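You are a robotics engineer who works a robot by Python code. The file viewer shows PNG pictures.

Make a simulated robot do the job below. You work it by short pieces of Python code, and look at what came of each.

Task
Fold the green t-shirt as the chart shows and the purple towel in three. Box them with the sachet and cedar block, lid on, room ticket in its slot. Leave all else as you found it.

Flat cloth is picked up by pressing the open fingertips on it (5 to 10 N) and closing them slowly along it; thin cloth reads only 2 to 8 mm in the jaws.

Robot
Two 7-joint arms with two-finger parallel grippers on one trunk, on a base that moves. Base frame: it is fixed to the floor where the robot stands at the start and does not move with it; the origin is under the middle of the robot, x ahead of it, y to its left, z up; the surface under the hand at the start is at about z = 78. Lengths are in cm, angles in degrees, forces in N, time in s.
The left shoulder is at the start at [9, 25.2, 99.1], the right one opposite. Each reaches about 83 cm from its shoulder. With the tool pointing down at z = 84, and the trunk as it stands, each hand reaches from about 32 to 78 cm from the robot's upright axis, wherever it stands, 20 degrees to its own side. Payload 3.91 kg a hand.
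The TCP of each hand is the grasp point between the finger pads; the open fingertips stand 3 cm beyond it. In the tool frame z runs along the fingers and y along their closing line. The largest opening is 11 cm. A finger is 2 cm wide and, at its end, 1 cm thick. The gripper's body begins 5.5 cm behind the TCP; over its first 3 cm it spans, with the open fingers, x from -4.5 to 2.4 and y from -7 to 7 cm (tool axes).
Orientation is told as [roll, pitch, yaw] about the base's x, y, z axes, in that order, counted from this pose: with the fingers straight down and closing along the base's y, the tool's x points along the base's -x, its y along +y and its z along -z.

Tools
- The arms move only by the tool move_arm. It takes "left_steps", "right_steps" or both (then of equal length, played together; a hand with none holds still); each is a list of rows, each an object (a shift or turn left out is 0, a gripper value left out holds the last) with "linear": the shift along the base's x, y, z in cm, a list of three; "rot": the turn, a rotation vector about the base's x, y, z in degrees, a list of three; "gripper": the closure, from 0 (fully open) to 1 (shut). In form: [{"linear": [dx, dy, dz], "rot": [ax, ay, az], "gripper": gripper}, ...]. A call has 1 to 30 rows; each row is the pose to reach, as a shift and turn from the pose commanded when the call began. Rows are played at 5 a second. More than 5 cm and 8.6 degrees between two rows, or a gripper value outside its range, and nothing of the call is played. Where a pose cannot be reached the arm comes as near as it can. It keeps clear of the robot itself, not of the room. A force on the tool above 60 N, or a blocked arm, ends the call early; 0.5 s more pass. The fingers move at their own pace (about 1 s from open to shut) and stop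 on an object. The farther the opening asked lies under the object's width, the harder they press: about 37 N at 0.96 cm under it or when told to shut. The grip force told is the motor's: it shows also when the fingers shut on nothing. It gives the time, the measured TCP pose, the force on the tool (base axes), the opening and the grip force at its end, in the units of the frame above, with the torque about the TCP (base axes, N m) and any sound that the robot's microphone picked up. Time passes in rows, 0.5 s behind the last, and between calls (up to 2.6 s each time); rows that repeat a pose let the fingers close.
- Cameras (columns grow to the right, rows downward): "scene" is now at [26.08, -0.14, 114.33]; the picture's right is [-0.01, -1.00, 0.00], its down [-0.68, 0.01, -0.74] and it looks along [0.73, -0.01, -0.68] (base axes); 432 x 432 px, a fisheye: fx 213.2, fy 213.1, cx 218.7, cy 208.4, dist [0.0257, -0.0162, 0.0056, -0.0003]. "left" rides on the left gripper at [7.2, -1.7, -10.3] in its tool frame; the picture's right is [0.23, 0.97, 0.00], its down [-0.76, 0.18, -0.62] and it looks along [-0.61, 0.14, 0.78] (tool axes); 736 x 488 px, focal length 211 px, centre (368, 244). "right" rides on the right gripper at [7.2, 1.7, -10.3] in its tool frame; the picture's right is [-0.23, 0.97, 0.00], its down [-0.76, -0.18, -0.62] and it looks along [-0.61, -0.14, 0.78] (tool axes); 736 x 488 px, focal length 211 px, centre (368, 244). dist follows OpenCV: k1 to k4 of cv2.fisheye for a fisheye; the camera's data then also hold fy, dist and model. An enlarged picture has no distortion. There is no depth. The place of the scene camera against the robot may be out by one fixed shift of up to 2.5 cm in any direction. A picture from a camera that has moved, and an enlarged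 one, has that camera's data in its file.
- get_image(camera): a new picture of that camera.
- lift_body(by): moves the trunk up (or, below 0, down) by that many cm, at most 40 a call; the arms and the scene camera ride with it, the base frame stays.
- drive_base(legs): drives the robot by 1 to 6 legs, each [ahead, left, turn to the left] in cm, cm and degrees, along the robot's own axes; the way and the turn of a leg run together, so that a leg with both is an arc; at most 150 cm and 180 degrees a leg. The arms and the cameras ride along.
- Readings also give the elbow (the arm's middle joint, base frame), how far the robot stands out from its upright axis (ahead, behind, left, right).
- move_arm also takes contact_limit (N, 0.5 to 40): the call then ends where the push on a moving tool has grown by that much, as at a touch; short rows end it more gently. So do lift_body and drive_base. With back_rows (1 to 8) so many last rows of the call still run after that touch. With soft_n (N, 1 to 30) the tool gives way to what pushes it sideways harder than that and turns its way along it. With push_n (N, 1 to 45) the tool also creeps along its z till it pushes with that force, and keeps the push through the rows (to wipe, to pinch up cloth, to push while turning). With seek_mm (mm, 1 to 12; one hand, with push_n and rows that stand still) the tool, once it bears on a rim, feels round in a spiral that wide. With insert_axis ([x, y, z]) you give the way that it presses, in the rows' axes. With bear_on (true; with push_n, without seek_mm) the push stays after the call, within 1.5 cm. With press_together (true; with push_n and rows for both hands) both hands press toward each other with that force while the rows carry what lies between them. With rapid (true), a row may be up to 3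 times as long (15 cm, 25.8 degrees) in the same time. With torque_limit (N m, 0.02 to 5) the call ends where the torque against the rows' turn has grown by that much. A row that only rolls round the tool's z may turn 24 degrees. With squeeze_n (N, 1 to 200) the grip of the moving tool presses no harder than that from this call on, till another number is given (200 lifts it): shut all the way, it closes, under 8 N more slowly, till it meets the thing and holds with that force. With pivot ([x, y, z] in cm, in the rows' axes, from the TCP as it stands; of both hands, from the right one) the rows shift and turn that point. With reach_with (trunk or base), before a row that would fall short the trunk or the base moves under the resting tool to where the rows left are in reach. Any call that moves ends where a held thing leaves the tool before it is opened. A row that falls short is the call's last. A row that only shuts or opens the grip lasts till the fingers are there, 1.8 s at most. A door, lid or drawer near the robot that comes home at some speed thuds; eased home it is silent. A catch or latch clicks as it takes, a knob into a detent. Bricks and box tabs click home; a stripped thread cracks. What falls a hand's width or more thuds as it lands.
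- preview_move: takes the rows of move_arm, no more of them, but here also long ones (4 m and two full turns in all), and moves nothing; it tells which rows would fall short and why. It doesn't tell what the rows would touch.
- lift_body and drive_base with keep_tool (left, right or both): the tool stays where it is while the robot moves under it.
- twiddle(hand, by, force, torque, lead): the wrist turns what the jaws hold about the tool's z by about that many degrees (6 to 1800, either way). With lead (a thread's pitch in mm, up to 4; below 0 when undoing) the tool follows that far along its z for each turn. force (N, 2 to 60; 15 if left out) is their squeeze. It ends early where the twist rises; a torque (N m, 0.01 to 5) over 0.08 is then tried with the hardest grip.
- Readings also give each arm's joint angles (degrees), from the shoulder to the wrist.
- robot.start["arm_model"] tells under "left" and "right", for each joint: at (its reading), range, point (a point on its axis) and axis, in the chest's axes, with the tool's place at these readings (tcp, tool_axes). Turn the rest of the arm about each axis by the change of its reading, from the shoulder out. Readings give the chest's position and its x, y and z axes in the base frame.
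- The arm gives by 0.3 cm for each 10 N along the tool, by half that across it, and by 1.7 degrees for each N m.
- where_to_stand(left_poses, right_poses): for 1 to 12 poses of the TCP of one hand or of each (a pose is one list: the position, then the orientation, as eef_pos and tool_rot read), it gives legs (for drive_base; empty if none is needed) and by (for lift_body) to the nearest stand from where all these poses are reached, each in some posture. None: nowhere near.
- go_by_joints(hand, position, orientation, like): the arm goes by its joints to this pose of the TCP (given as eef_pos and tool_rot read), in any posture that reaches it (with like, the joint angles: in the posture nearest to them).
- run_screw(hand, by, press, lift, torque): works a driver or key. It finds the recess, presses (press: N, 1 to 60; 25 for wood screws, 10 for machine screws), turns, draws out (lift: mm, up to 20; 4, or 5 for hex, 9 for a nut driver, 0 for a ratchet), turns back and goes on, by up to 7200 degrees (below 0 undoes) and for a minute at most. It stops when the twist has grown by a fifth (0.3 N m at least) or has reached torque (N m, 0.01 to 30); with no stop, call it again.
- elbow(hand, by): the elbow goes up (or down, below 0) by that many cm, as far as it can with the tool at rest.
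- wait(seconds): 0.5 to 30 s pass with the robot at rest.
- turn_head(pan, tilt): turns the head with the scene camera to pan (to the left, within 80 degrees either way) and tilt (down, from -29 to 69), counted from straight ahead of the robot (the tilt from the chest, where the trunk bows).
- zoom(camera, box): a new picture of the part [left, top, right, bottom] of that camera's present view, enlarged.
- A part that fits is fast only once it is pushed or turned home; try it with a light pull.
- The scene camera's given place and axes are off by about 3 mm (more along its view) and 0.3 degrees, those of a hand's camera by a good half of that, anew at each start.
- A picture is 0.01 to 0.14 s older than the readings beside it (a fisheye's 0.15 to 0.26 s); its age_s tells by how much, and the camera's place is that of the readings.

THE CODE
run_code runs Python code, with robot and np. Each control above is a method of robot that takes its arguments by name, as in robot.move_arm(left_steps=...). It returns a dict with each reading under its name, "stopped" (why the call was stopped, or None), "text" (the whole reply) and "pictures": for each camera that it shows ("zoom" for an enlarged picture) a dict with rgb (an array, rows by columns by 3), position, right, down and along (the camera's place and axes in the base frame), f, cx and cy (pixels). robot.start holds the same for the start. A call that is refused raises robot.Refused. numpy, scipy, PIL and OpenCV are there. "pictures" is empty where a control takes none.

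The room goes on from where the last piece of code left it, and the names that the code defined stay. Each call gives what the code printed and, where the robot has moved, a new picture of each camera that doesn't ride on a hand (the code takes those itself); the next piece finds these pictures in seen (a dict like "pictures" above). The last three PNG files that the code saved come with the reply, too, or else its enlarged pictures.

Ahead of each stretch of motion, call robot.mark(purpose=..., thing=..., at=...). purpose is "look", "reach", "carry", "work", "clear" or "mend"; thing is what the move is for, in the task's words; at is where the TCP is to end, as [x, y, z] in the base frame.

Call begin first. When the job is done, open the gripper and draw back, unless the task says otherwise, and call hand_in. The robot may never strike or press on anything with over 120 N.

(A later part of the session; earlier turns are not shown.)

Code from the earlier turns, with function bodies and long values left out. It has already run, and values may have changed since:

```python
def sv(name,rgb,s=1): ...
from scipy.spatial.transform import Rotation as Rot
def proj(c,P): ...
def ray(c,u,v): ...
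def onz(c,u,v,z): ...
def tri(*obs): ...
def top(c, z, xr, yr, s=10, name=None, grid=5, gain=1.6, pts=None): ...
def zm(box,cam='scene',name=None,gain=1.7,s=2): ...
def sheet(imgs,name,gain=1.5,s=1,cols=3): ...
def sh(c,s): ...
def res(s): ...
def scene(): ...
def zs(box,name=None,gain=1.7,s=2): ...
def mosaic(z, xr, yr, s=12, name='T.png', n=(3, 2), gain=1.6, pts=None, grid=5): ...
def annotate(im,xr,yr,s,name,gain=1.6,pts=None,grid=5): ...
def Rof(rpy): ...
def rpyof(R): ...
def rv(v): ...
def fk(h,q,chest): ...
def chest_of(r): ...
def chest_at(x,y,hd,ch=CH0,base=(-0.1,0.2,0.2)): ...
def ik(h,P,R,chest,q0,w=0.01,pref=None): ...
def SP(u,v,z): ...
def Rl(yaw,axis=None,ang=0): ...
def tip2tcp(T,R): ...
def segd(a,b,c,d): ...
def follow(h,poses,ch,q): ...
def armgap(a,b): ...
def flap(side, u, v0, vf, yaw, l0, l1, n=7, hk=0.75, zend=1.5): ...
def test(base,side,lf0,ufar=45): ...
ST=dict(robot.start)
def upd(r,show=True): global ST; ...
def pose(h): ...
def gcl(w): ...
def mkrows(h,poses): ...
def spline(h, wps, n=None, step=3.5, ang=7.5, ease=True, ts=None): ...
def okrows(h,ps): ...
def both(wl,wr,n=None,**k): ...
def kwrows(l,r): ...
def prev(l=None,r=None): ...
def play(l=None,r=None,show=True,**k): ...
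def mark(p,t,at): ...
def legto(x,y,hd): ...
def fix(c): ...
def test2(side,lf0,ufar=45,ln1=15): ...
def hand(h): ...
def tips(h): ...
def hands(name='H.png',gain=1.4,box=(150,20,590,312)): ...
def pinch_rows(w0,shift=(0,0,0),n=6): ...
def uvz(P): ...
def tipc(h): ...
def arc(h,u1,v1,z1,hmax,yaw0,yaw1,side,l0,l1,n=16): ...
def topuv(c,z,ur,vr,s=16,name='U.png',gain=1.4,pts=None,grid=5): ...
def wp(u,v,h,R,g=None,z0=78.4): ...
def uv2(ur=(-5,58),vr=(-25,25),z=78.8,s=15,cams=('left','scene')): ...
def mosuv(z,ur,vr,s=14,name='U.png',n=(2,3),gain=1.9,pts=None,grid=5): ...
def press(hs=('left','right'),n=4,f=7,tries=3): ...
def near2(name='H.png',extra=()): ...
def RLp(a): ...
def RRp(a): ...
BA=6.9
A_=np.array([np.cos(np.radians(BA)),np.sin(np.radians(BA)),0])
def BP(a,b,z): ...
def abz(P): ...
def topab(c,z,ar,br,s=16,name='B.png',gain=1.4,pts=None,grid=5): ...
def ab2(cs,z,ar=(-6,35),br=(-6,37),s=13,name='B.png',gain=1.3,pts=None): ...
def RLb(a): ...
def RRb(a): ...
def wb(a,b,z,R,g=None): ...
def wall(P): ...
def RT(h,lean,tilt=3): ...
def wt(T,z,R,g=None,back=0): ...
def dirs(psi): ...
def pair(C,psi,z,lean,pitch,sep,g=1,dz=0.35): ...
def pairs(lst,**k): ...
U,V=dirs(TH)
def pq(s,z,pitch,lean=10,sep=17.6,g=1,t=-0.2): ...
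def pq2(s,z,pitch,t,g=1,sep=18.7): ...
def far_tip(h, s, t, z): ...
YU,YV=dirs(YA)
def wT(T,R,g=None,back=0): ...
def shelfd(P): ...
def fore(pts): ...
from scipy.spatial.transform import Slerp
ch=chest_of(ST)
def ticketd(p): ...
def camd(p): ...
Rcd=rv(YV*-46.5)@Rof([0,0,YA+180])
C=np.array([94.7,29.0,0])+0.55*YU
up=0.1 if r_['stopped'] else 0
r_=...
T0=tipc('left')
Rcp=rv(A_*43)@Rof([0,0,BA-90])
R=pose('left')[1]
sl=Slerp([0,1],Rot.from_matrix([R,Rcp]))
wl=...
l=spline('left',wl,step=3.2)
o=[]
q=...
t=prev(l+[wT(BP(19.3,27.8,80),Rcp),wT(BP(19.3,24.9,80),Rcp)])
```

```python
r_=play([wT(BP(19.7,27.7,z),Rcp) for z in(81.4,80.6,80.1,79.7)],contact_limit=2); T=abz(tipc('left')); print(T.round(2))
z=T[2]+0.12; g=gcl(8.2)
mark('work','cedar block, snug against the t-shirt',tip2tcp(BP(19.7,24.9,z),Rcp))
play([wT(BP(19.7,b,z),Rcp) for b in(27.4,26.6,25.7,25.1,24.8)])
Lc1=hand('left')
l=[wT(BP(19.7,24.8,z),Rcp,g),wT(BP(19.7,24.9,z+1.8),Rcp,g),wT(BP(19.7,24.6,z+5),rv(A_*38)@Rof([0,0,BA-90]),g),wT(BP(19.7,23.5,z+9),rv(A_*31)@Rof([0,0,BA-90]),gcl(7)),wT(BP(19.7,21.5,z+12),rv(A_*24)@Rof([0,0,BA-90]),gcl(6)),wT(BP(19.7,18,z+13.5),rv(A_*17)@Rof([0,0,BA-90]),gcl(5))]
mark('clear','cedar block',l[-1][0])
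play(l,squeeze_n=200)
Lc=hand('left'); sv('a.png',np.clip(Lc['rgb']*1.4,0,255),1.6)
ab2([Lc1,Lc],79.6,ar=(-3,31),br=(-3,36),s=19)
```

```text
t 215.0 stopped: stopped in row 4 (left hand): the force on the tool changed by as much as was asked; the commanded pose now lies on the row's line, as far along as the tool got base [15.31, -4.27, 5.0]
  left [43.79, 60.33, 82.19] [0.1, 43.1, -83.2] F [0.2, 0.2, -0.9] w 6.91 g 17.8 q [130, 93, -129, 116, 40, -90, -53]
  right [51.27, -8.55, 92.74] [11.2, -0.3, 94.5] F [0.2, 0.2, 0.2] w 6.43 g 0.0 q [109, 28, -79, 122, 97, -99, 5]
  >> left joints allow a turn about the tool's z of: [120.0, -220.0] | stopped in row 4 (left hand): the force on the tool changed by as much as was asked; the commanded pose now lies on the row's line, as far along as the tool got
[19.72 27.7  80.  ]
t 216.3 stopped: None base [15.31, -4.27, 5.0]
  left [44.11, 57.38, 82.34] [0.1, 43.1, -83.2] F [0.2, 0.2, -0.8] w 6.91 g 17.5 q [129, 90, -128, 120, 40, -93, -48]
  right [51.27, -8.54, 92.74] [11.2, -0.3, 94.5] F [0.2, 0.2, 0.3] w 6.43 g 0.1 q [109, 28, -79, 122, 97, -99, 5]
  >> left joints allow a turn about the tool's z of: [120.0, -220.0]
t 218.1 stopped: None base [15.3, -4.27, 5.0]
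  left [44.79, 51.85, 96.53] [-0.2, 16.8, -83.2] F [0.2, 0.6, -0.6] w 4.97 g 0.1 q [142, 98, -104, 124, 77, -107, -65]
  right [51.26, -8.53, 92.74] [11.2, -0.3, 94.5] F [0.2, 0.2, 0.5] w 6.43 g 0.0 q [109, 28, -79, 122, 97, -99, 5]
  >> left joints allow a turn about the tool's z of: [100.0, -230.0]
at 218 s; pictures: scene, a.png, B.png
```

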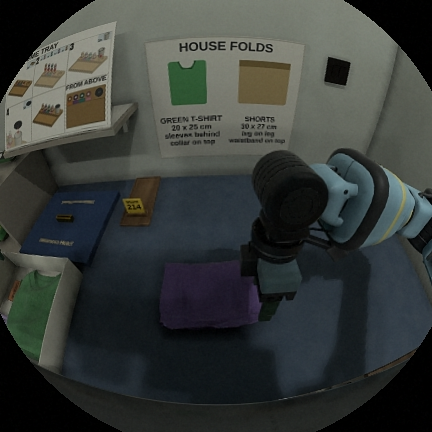

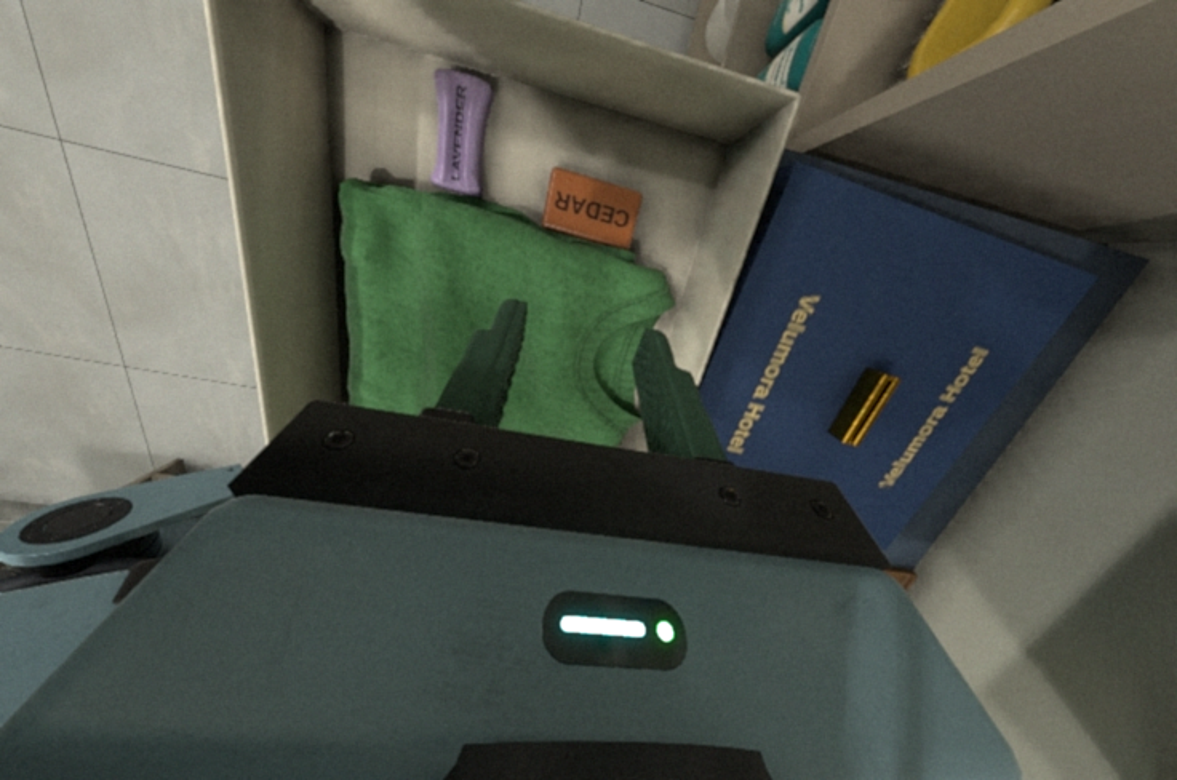

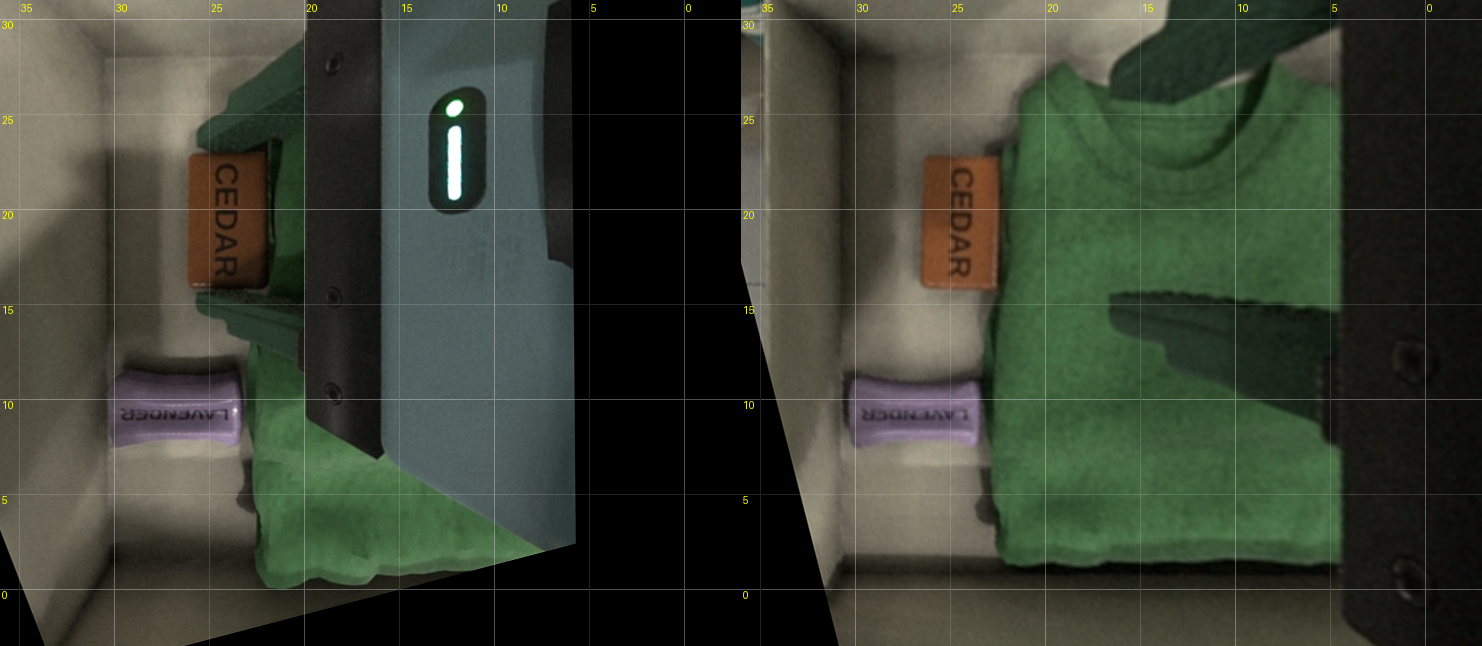

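```python
W0=4.6; g=gcl(W0)
wl=[wT([46,36,95],rv(A_*8)@Rof([0,0,BA-90]),g),wp(34.5,14,10,RLp(-4),g,78.6),wp(34.0,7.8,2.6,RLp(-7),g,78.6)]
wr=[wp(35,-9.3,9.5,RRp(5),g,78.1),wp(34.4,-9.6,6.5,RRp(-3),g,78.1),wp(34.2,-9.6,2.6,RRp(-7),g,78.1)]
l,r=both(wl,wr)
t=prev(l+[wp(34.0,7.8,0,RLp(-7),g,78.6)],r+[wp(34.2,-9.6,0,RRp(-7),g,78.1)])
if 'every row' in t:
    mark('reach','purple towel',l[-1][0])
    play(l,r); print([uvz(p).round(1) for p in tips('left')+tips('right')])
    near2(); uv2(ur=(26,52),vr=(-16,14),z=79.2,s=22,cams=('left','right'))
```

```text
preview: every row is in reach
t 221.4 stopped: None base [15.3, -4.27, 5.0]
  left [47.99, 7.9, 84.16] [6.8, 0.0, -82.4] F [0.1, 0.3, -0.3] w 4.67 g 0.0 q [122, 28, -110, 135, 72, -78, 23]
  right [50.41, -9.36, 83.65] [-7.1, 0.1, 97.4] F [0.2, 0.3, 0.4] w 4.62 g 0.0 q [102, 29, -92, 132, 65, -94, 10]
  >> left joints allow a turn about the tool's z of: [200.0, -160.0] | right joints allow a turn about the tool's z of: [170.0, -190.0]
[array([31.7,  7.8, 80.9]), array([36.3,  7.8, 81.5]), array([36.5, -9.6, 81. ]), array([31.9, -9.6, 80.4])]
H.png tile 736 488
at 221 s; pictures: scene, H.png, U.png
```

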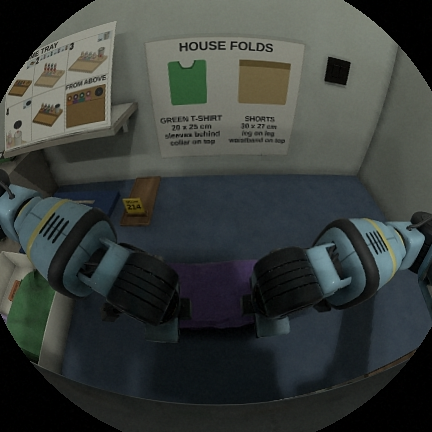

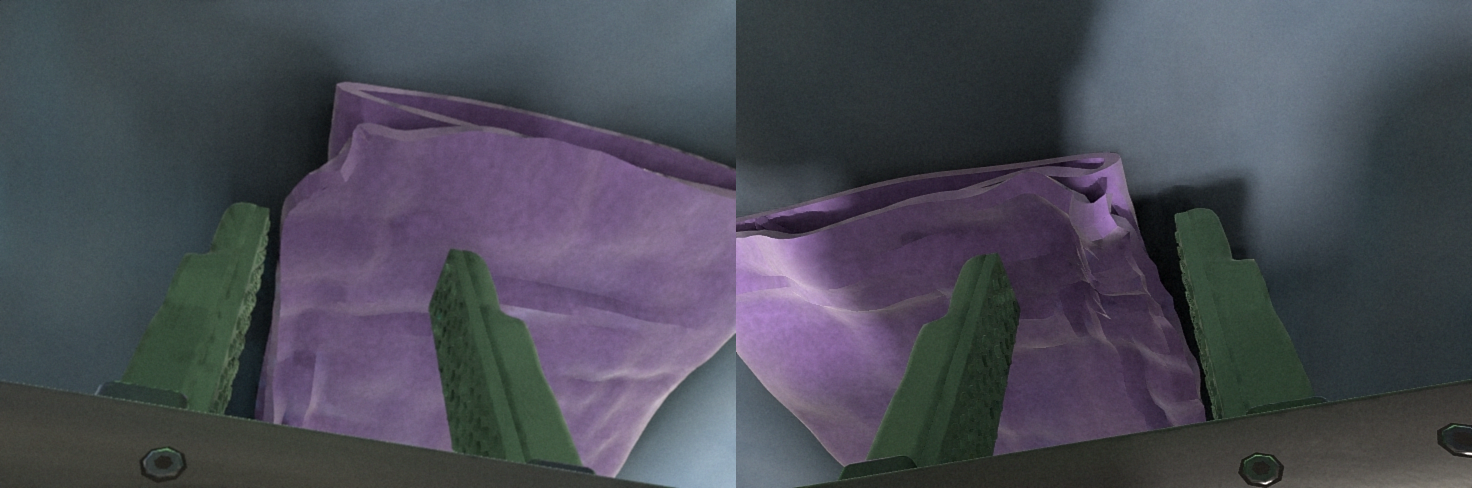

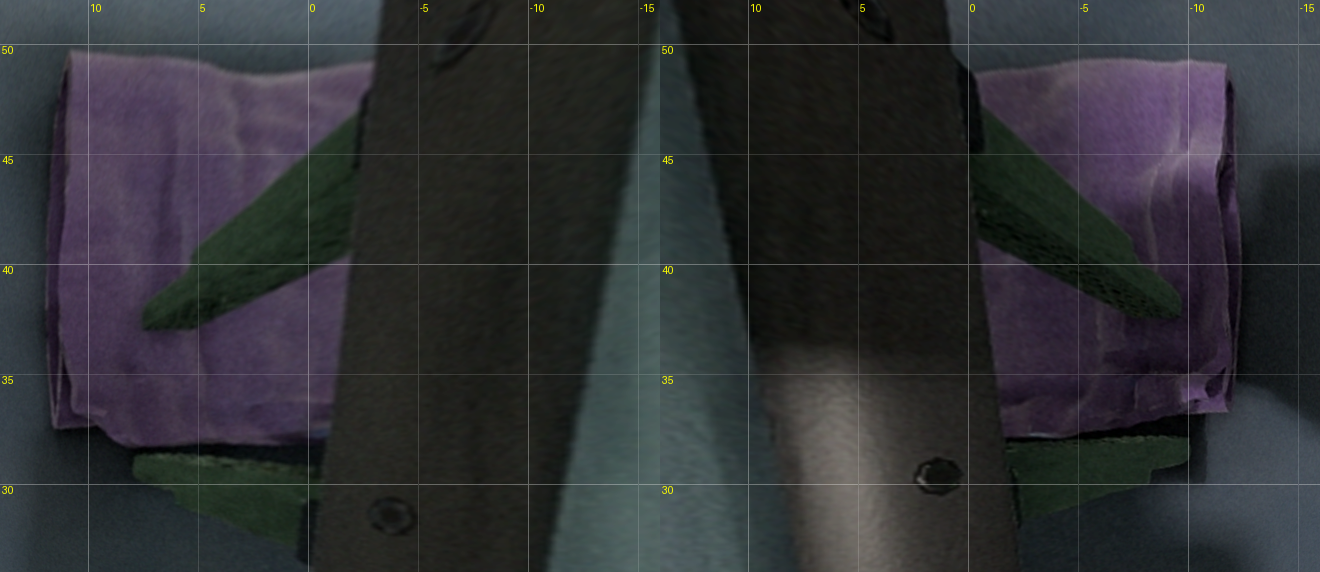

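```python
play([wp(33.3,8.2,1.9,RLp(-7),None,78.6),wp(33.3,8.2,1.2,RLp(-7),None,78.6)],[wp(34.1,-9.3,1.9,RRp(-7),None,78.1),wp(34.1,-9.3,1.2,RRp(-7),None,78.1)],show=False)
mark('work','purple towel, pinch folded edge',SP(34.8,8.2,81.8))
ok=press(n=5)
za=near2(None)
if ok:
    pr=pinch_rows(4.6,1.5*U,6); pr=pr+[pr[-1]]*2
    r_=upd(robot.move_arm(left_steps=pr,right_steps=pr,push_n=7))
near2(extra=za);
```

```text
press [3.8 2.9] [array([31.1 ,  8.22, 78.67]), array([35.73,  8.21, 79.28]), array([36.47, -9.29, 78.9 ]), array([31.89, -9.29, 78.32])]
press [5.9 4.7] [array([31.08,  8.22, 78.61]), array([35.71,  8.21, 79.23]), array([36.47, -9.27, 78.82]), array([31.88, -9.28, 78.23])]
t 226.7 stopped: None base [15.31, -4.27, 5.0]
  left [48.7, 8.34, 82.17] [7.1, 0.0, -83.1] F [-3.4, -1.0, 6.4] w 0.68 g 31.7 q [120, 28, -112, 133, 68, -76, 21]
  right [51.83, -8.96, 82.16] [-7.0, 0.2, 97.0] F [0.4, -2.1, 8.1] w 0.76 g 22.1 q [100, 29, -92, 128, 63, -92, 7]
  >> left joints allow a turn about the tool's z of: [210.0, -170.0] | right joints allow a turn about the tool's z of: [180.0, -190.0]
H.png tile 736 488
at 227 s; pictures: scene, H.png
```

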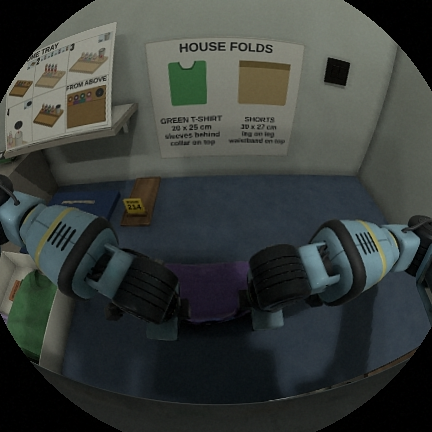

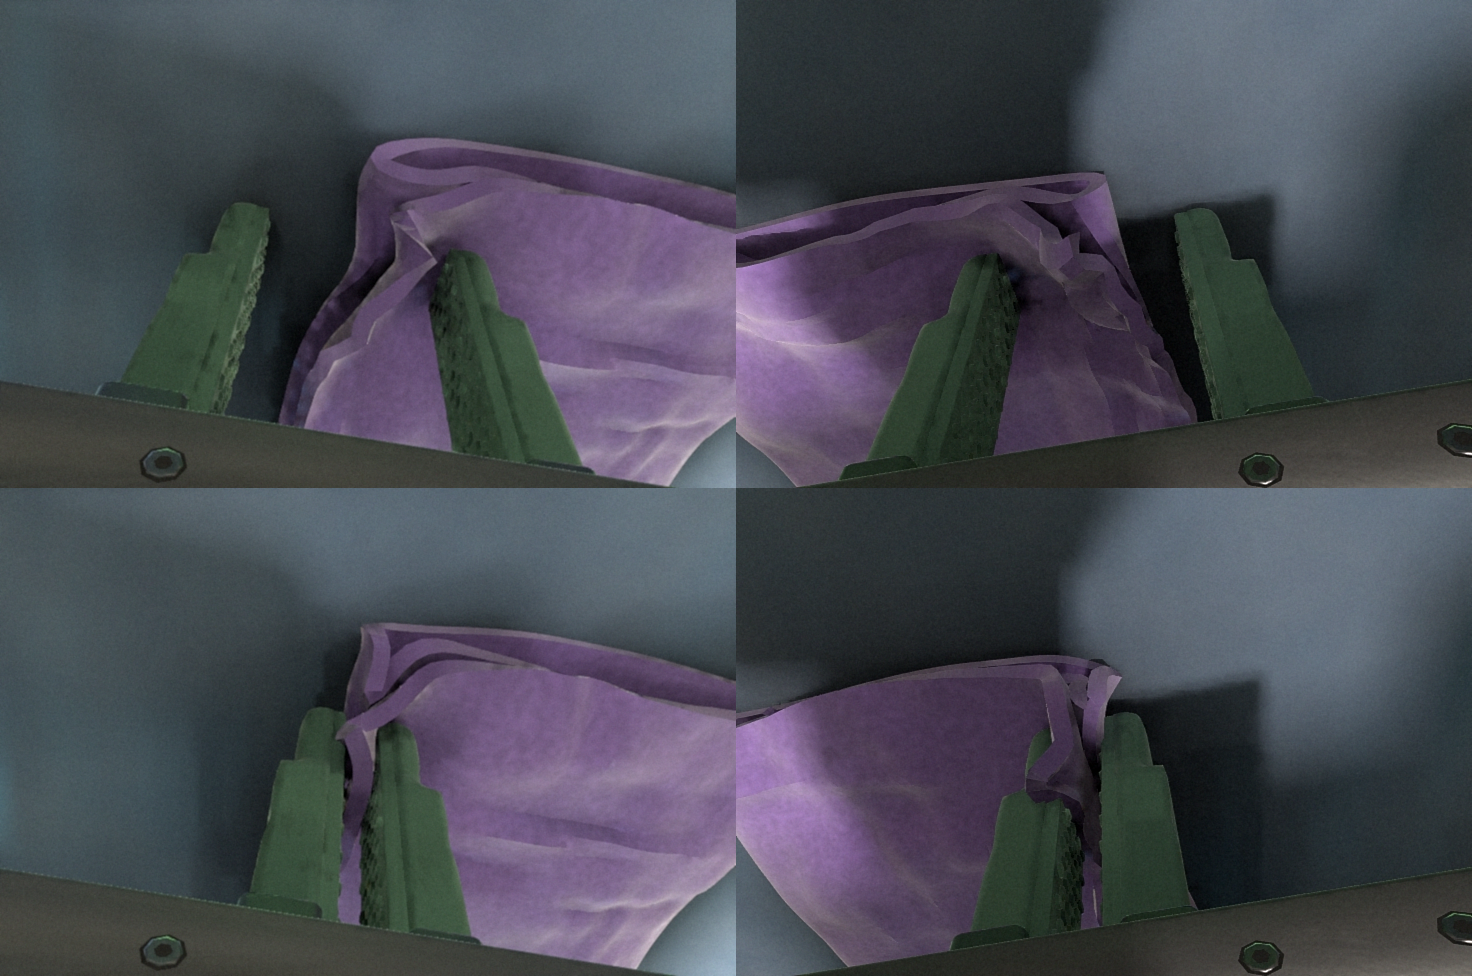

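```python
print(uvz(tipc('left')).round(1),uvz(tipc('right')).round(1))
way=[(35.7,3,-6),(39,8.5,-5),(43.5,14.5,-6),(45,24.5,-10)]
l,r=both([wp(s-0.4,8.2,h,RLp(a),1,78.9) for s,h,a in way],[wp(s+0.4,-9.3,h,RRp(a),1,78.6) for s,h,a in way],n=13)
t=prev(l,r)
if 'every row' in t:
    mark('carry','purple towel',BP(15,21,106))
    play(l,r)
    zz=hands(box=(100,0,636,355),gain=1.5); zs([130,130,310,330],'a.png',gain=2.2)
```

```text
[34.8  8.2 79.2] [35.7 -9.4 79.2]
preview: every row is in reach
t 229.7 stopped: None base [15.31, -4.28, 5.0]
  left [58.47, 9.68, 106.07] [10.3, -0.1, -82.6] F [-0.1, 0.1, -0.8] w 0.62 g 28.6 q [144, 32, -92, 115, 103, -90, -4]
  right [61.36, -7.58, 105.7] [-9.9, -0.1, 97.5] F [0.2, 0.1, 0.4] w 0.73 g 20.6 q [131, 26, -79, 110, 96, -100, -8]
  >> left joints allow a turn about the tool's z of: [170.0, -180.0] | right joints allow a turn about the tool's z of: [180.0, -160.0]
H.png tile 736 488
at 231 s; pictures: scene, H.png, a.png
```

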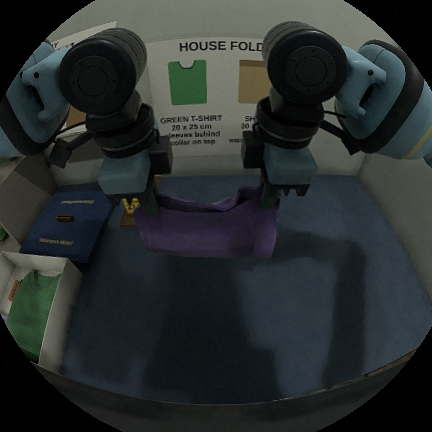

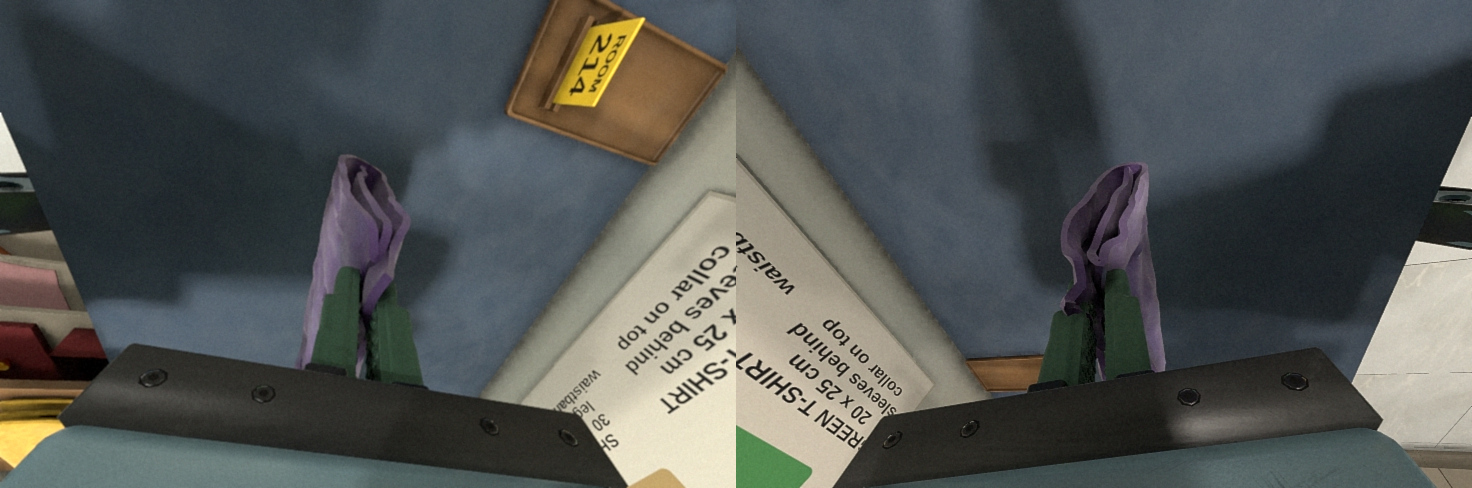

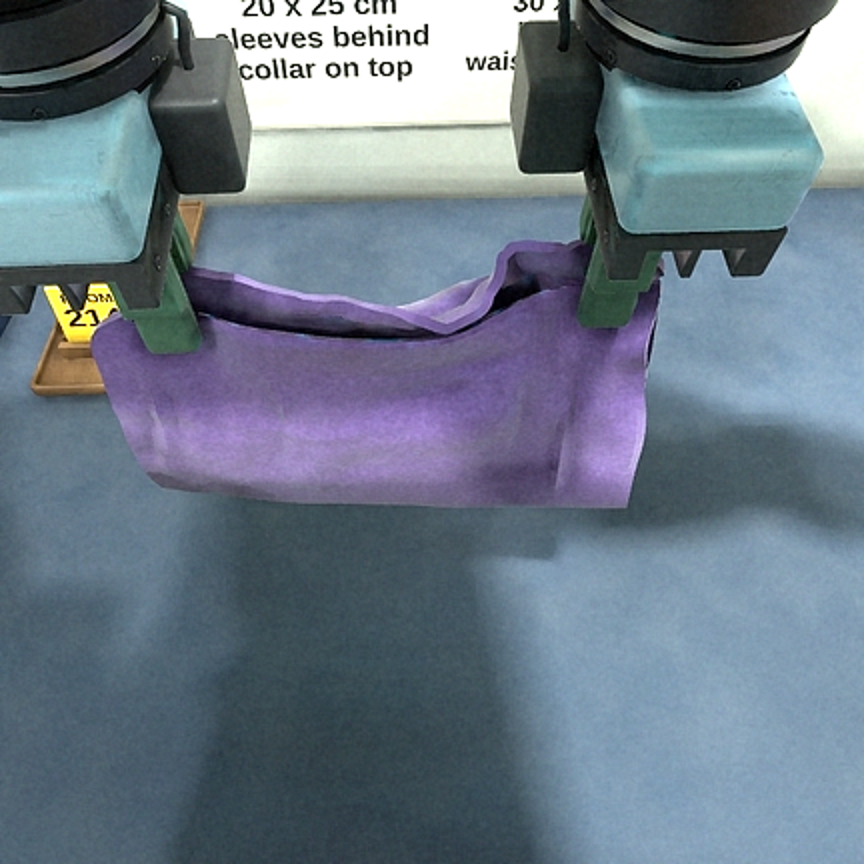

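```python
P=BP(-29,14,0); leg=legto(P[0],P[1],6.9); print(leg)
upd(robot.drive_base(legs=[leg]))
print(abz(tipc('left')).round(1),abz(tipc('right')).round(1))
zz=hands(box=(100,0,636,355),gain=1.3); zt=zs([110,150,320,360],'a.png',gain=2.0)
ab2([zt,'left','right'],86.3,pts=[(0,0),(0,31.1),(28.9,0),(28.9,31.1)])
```

```text
[-13.5, 48.9, 1.9]
t 236.3 stopped: None base [-2.86, 42.29, 6.4]
  left [39.78, 57.04, 106.02] [10.2, 0.0, -81.2] F [0.1, 0.3, -1.0] w 0.62 g 28.8 q [143, 32, -93, 115, 103, -90, -4]
  right [43.06, 39.9, 105.62] [-9.9, -0.2, 98.9] F [0.1, 0.1, 0.0] w 0.73 g 20.2 q [131, 26, -80, 110, 96, -100, -8]
[ 15.9  22.9 103.1] [ 17.    5.5 102.7]
H.png tile 736 488
at 237 s; pictures: scene, H.png, a.png, B.png
```

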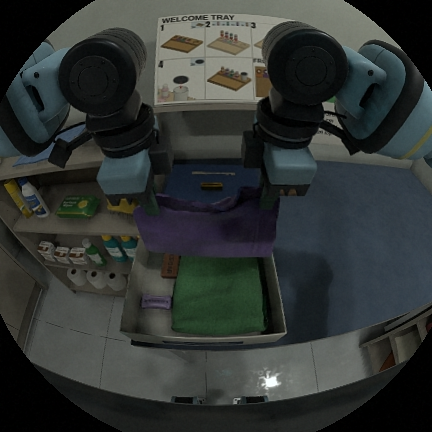

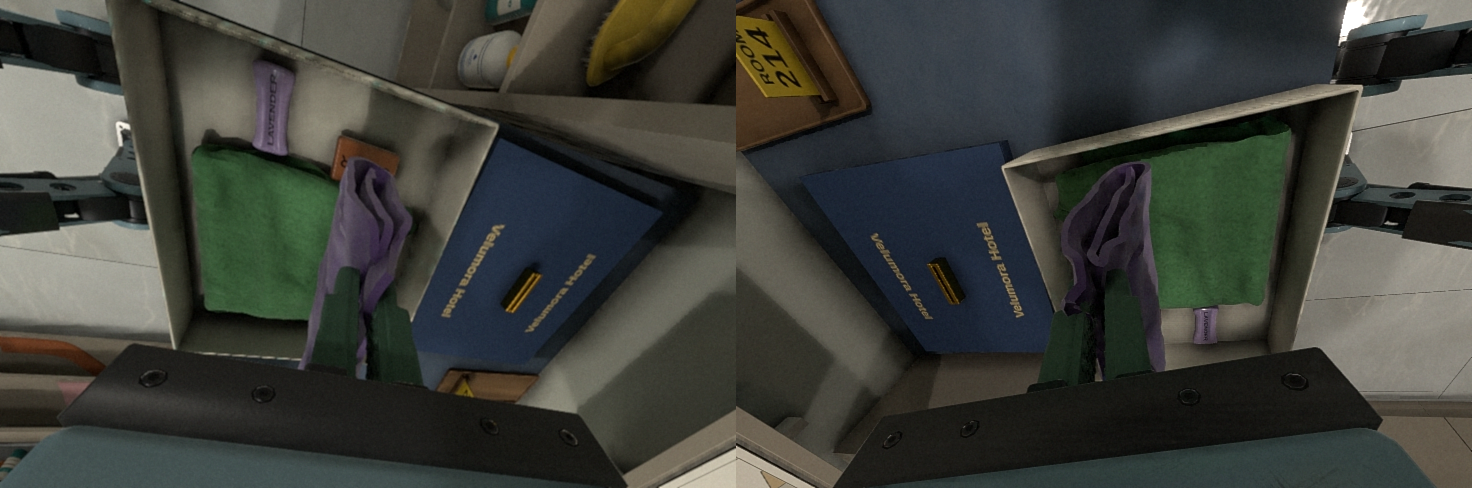

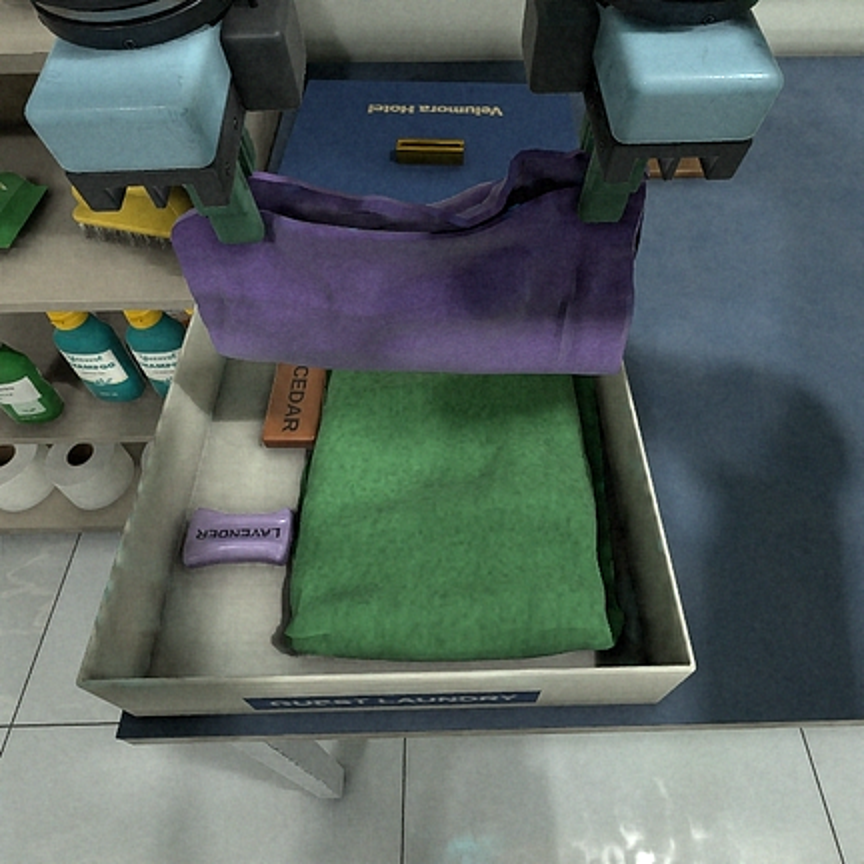

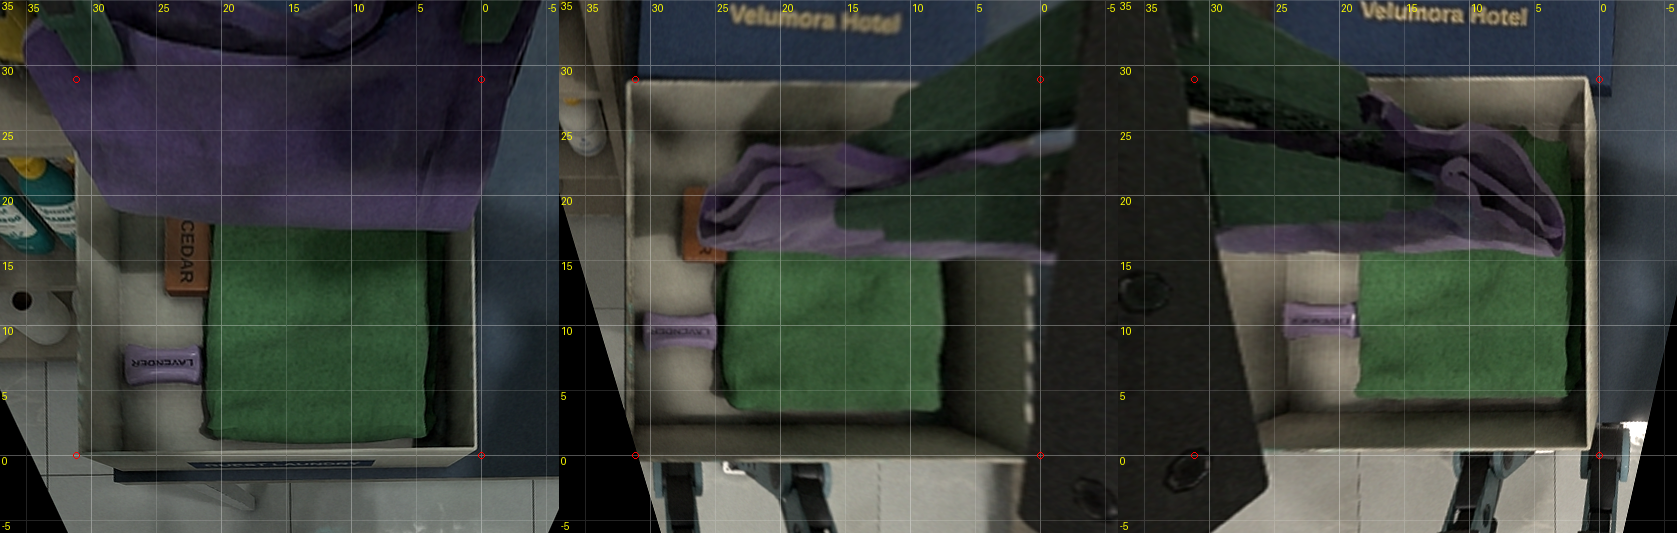

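```python
way=[(22,101,-13),(24.3,97.2,-16),(23,95,-17),(20,93.4,-18),(16,91,-19),(12,87.6,-20),(8.8,84.6,-21),(7.2,83.4,-22)]
l,r=both([wb(a-0.4,22.6,z+0.25,RLb(k),1) for a,z,k in way],[wb(a+0.4,4.7,z-0.25,RRb(k),1) for a,z,k in way],n=20)
t=prev(l,r)
if 'every row' in t:
    mark('carry','purple towel',l[-1][0])
    play(l,r)
    zz=hands(box=(100,0,636,355),gain=1.6); zt=zs([110,170,320,360],'a.png',gain=2.0)
```

```text
preview: every row is in reach
t 241.0 stopped: None base [-2.86, 42.31, 6.4]
  left [30.18, 55.72, 86.45] [22.0, -0.1, -82.9] F [0.3, 0.0, -0.5] w 0.62 g 28.7 q [124, 26, -111, 142, 58, -86, 31]
  right [33.23, 37.99, 85.94] [-21.7, 0.0, 97.0] F [0.6, 0.3, 0.2] w 0.7 g 20.2 q [112, 27, -100, 139, 55, -95, 22]
  >> left joints allow a turn about the tool's z of: [230.0, -160.0] | right joints allow a turn about the tool's z of: [160.0, -230.0]
H.png tile 736 488
at 241 s; pictures: scene, H.png, a.png
```

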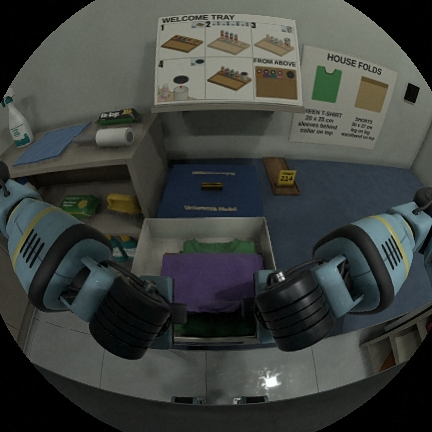

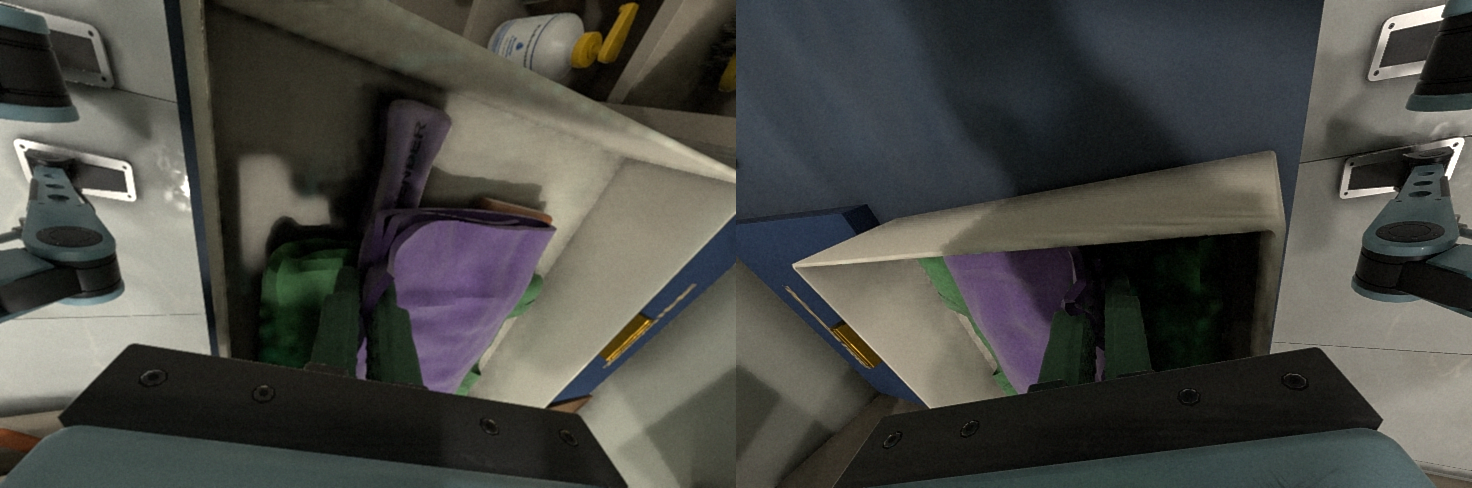

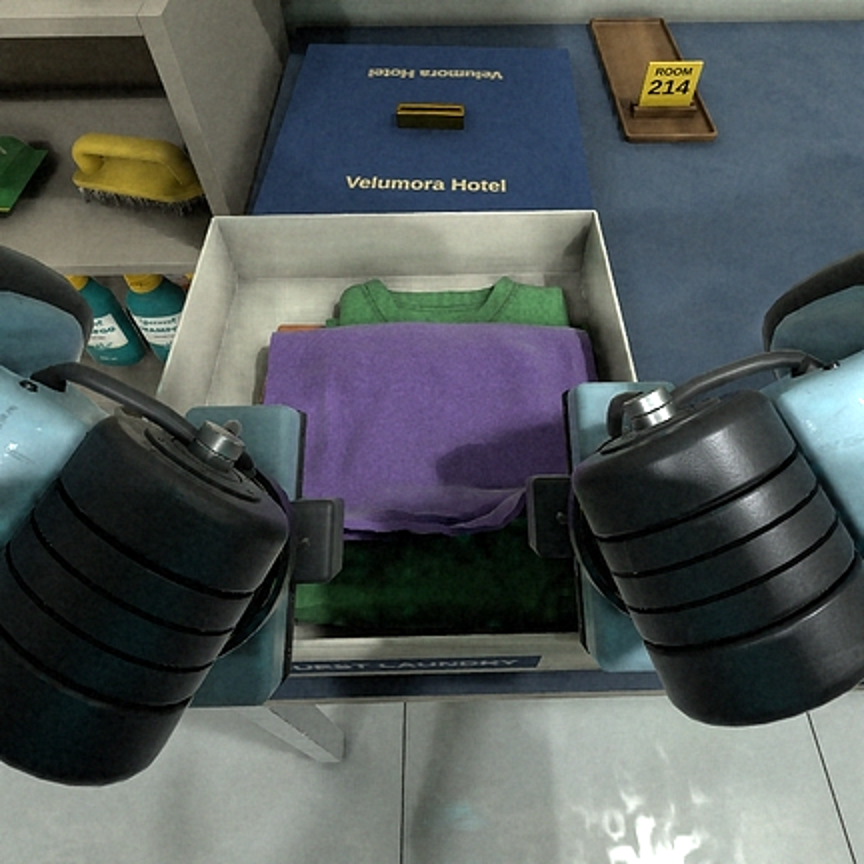

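```python
g=gcl(3.4)
seq=[(7.0,82.9,-21,1),(6.8,82.8,-20,gcl(2)),(6.5,82.8,-19,g),(5.6,83.1,-16,g),(4.6,83.8,-13,g),(4.2,86.5,-10,g),(4.8,90,-8,g),(7.5,93,-7,g),(11.5,95,-6,g),(15,96,-5,g)]
l=[wb(a-0.3,22.6+max(0,i-5)*1.3,z+0.25,RLb(k),gg) for i,(a,z,k,gg) in enumerate(seq)]
r=[wb(a+0.4,4.7-max(0,i-5)*2,z-0.25,RRb(k),gg) for i,(a,z,k,gg) in enumerate(seq)]
print(okrows('left',l),okrows('right',r))
t=prev(l,r)
if 'every row' in t:
    mark('clear','purple towel',l[-1][0])
    play(l,r)
    zz=hands(box=(100,0,636,355),gain=1.4); zt=zs([110,190,320,360],'a.png',gain=2.0)
    ab2([zt,'left','right'],82,gain=1.6)
```

```text
True False
preview: every row is in reach
t 244.0 stopped: None base [-2.87, 42.31, 6.4]
  left [38.33, 61.88, 99.26] [5.0, -0.1, -83.4] F [0.2, 0.9, -0.3] w 3.35 g 0.0 q [136, 41, -96, 121, 99, -87, -10]
  right [42.66, 30.98, 98.74] [-5.2, 0.3, 96.9] F [0.0, 0.2, 0.0] w 3.4 g 0.0 q [122, 42, -81, 120, 92, -97, -12]
  >> left joints allow a turn about the tool's z of: [160.0, -180.0] | right joints allow a turn about the tool's z of: [180.0, -160.0]
H.png tile 736 488
at 244 s; pictures: scene, H.png, a.png, B.png
```

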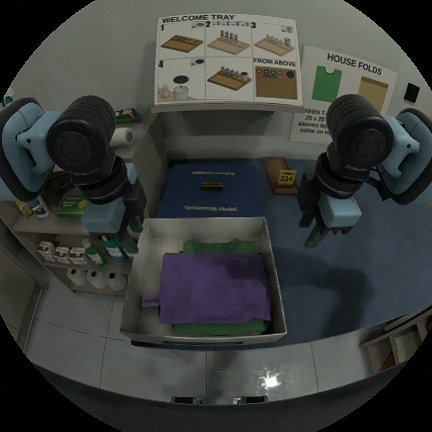

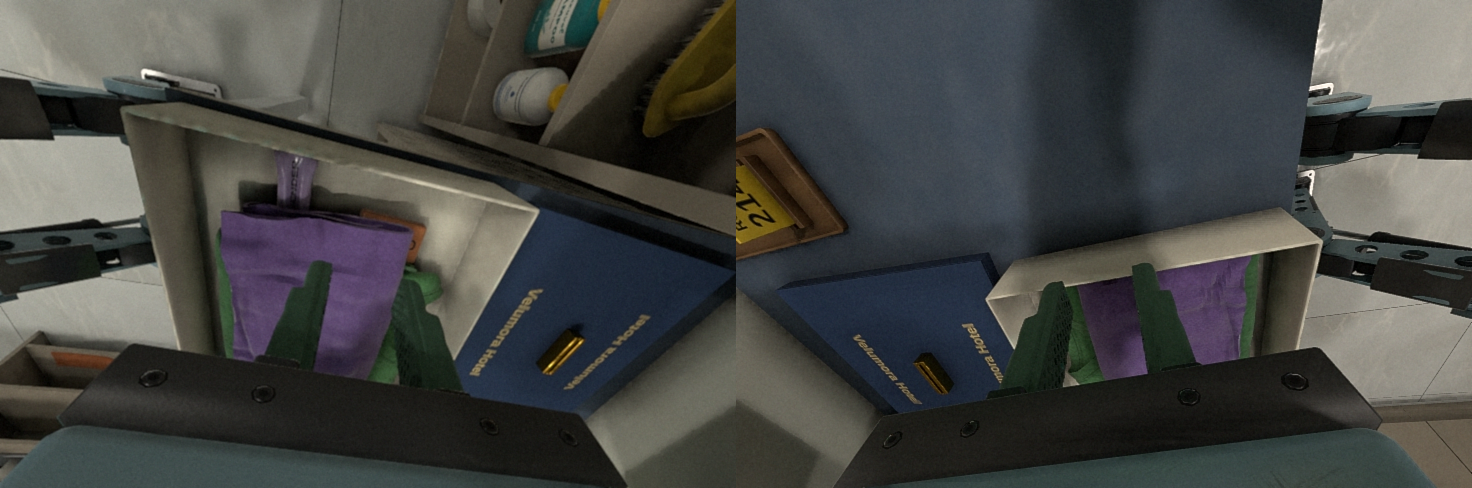

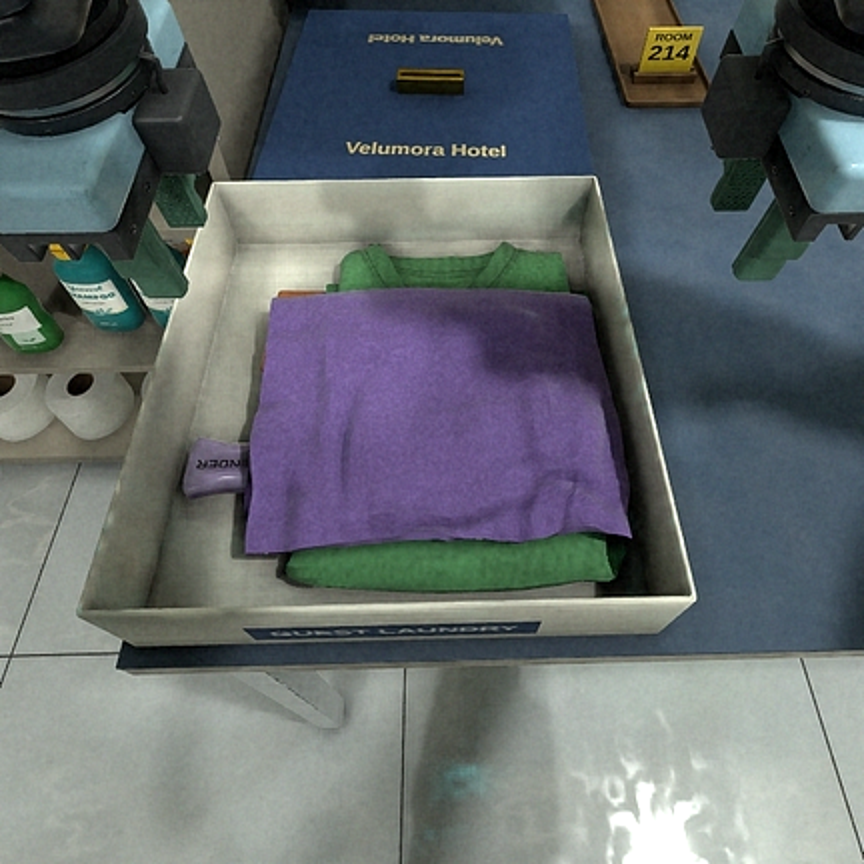

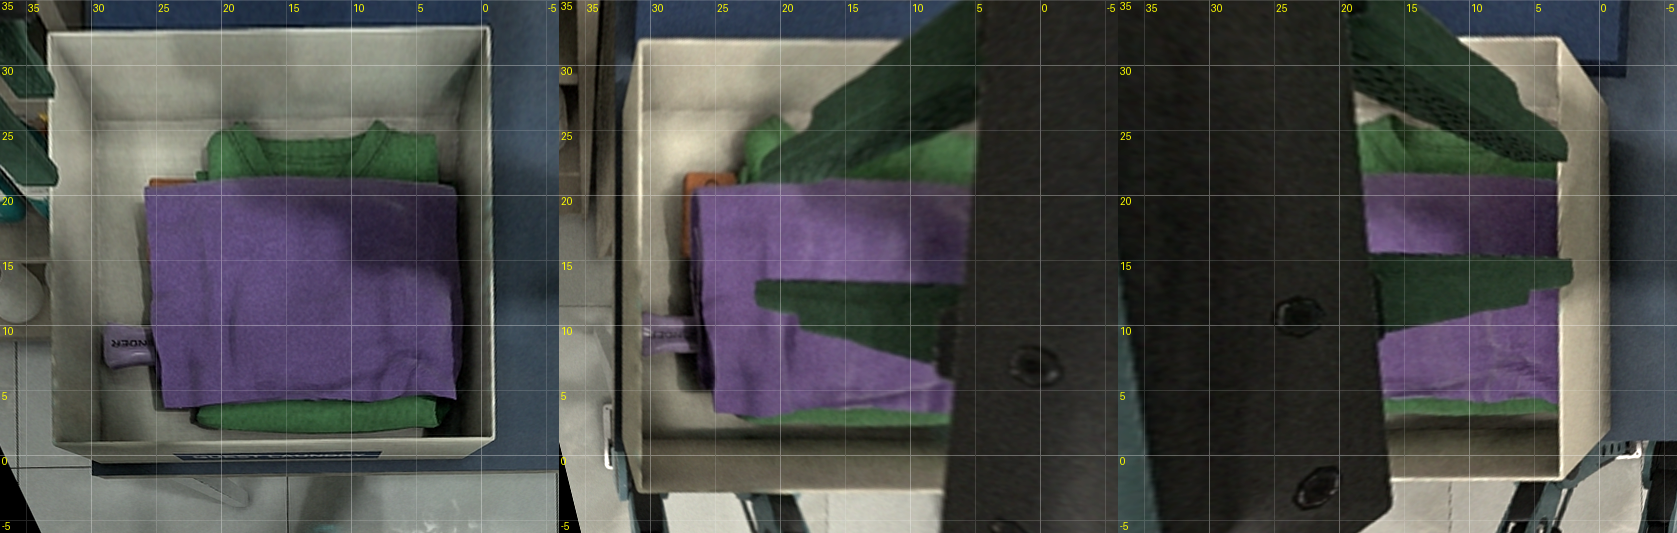

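```python
print(ST['time_s'],ST['robot x, y, heading'])
K1=zs([195,170,231,200]); K2=zs([150,155,275,225]); K3=zs([262,158,308,200])
KL=zm([455,215,565,288],'left'); KR=zm([190,235,300,308],'right')
KL2=zm([400,100,680,330],'left'); KR2=zm([100,160,340,330],'right')
sheet([K1,K2,K3],'a.png',gain=2.0,s=1.5); sheet([KL,KR],'b.png',gain=1.9,s=1.2); sheet([KL2,KR2],'c.png',gain=1.7,s=1.2)
```

```text
244.0 [-2.87, 42.31, 6.4]
a.png tile 648 648
b.png tile 883 585
c.png tile 883 585
at 244 s; pictures: a.png, b.png, c.png
```

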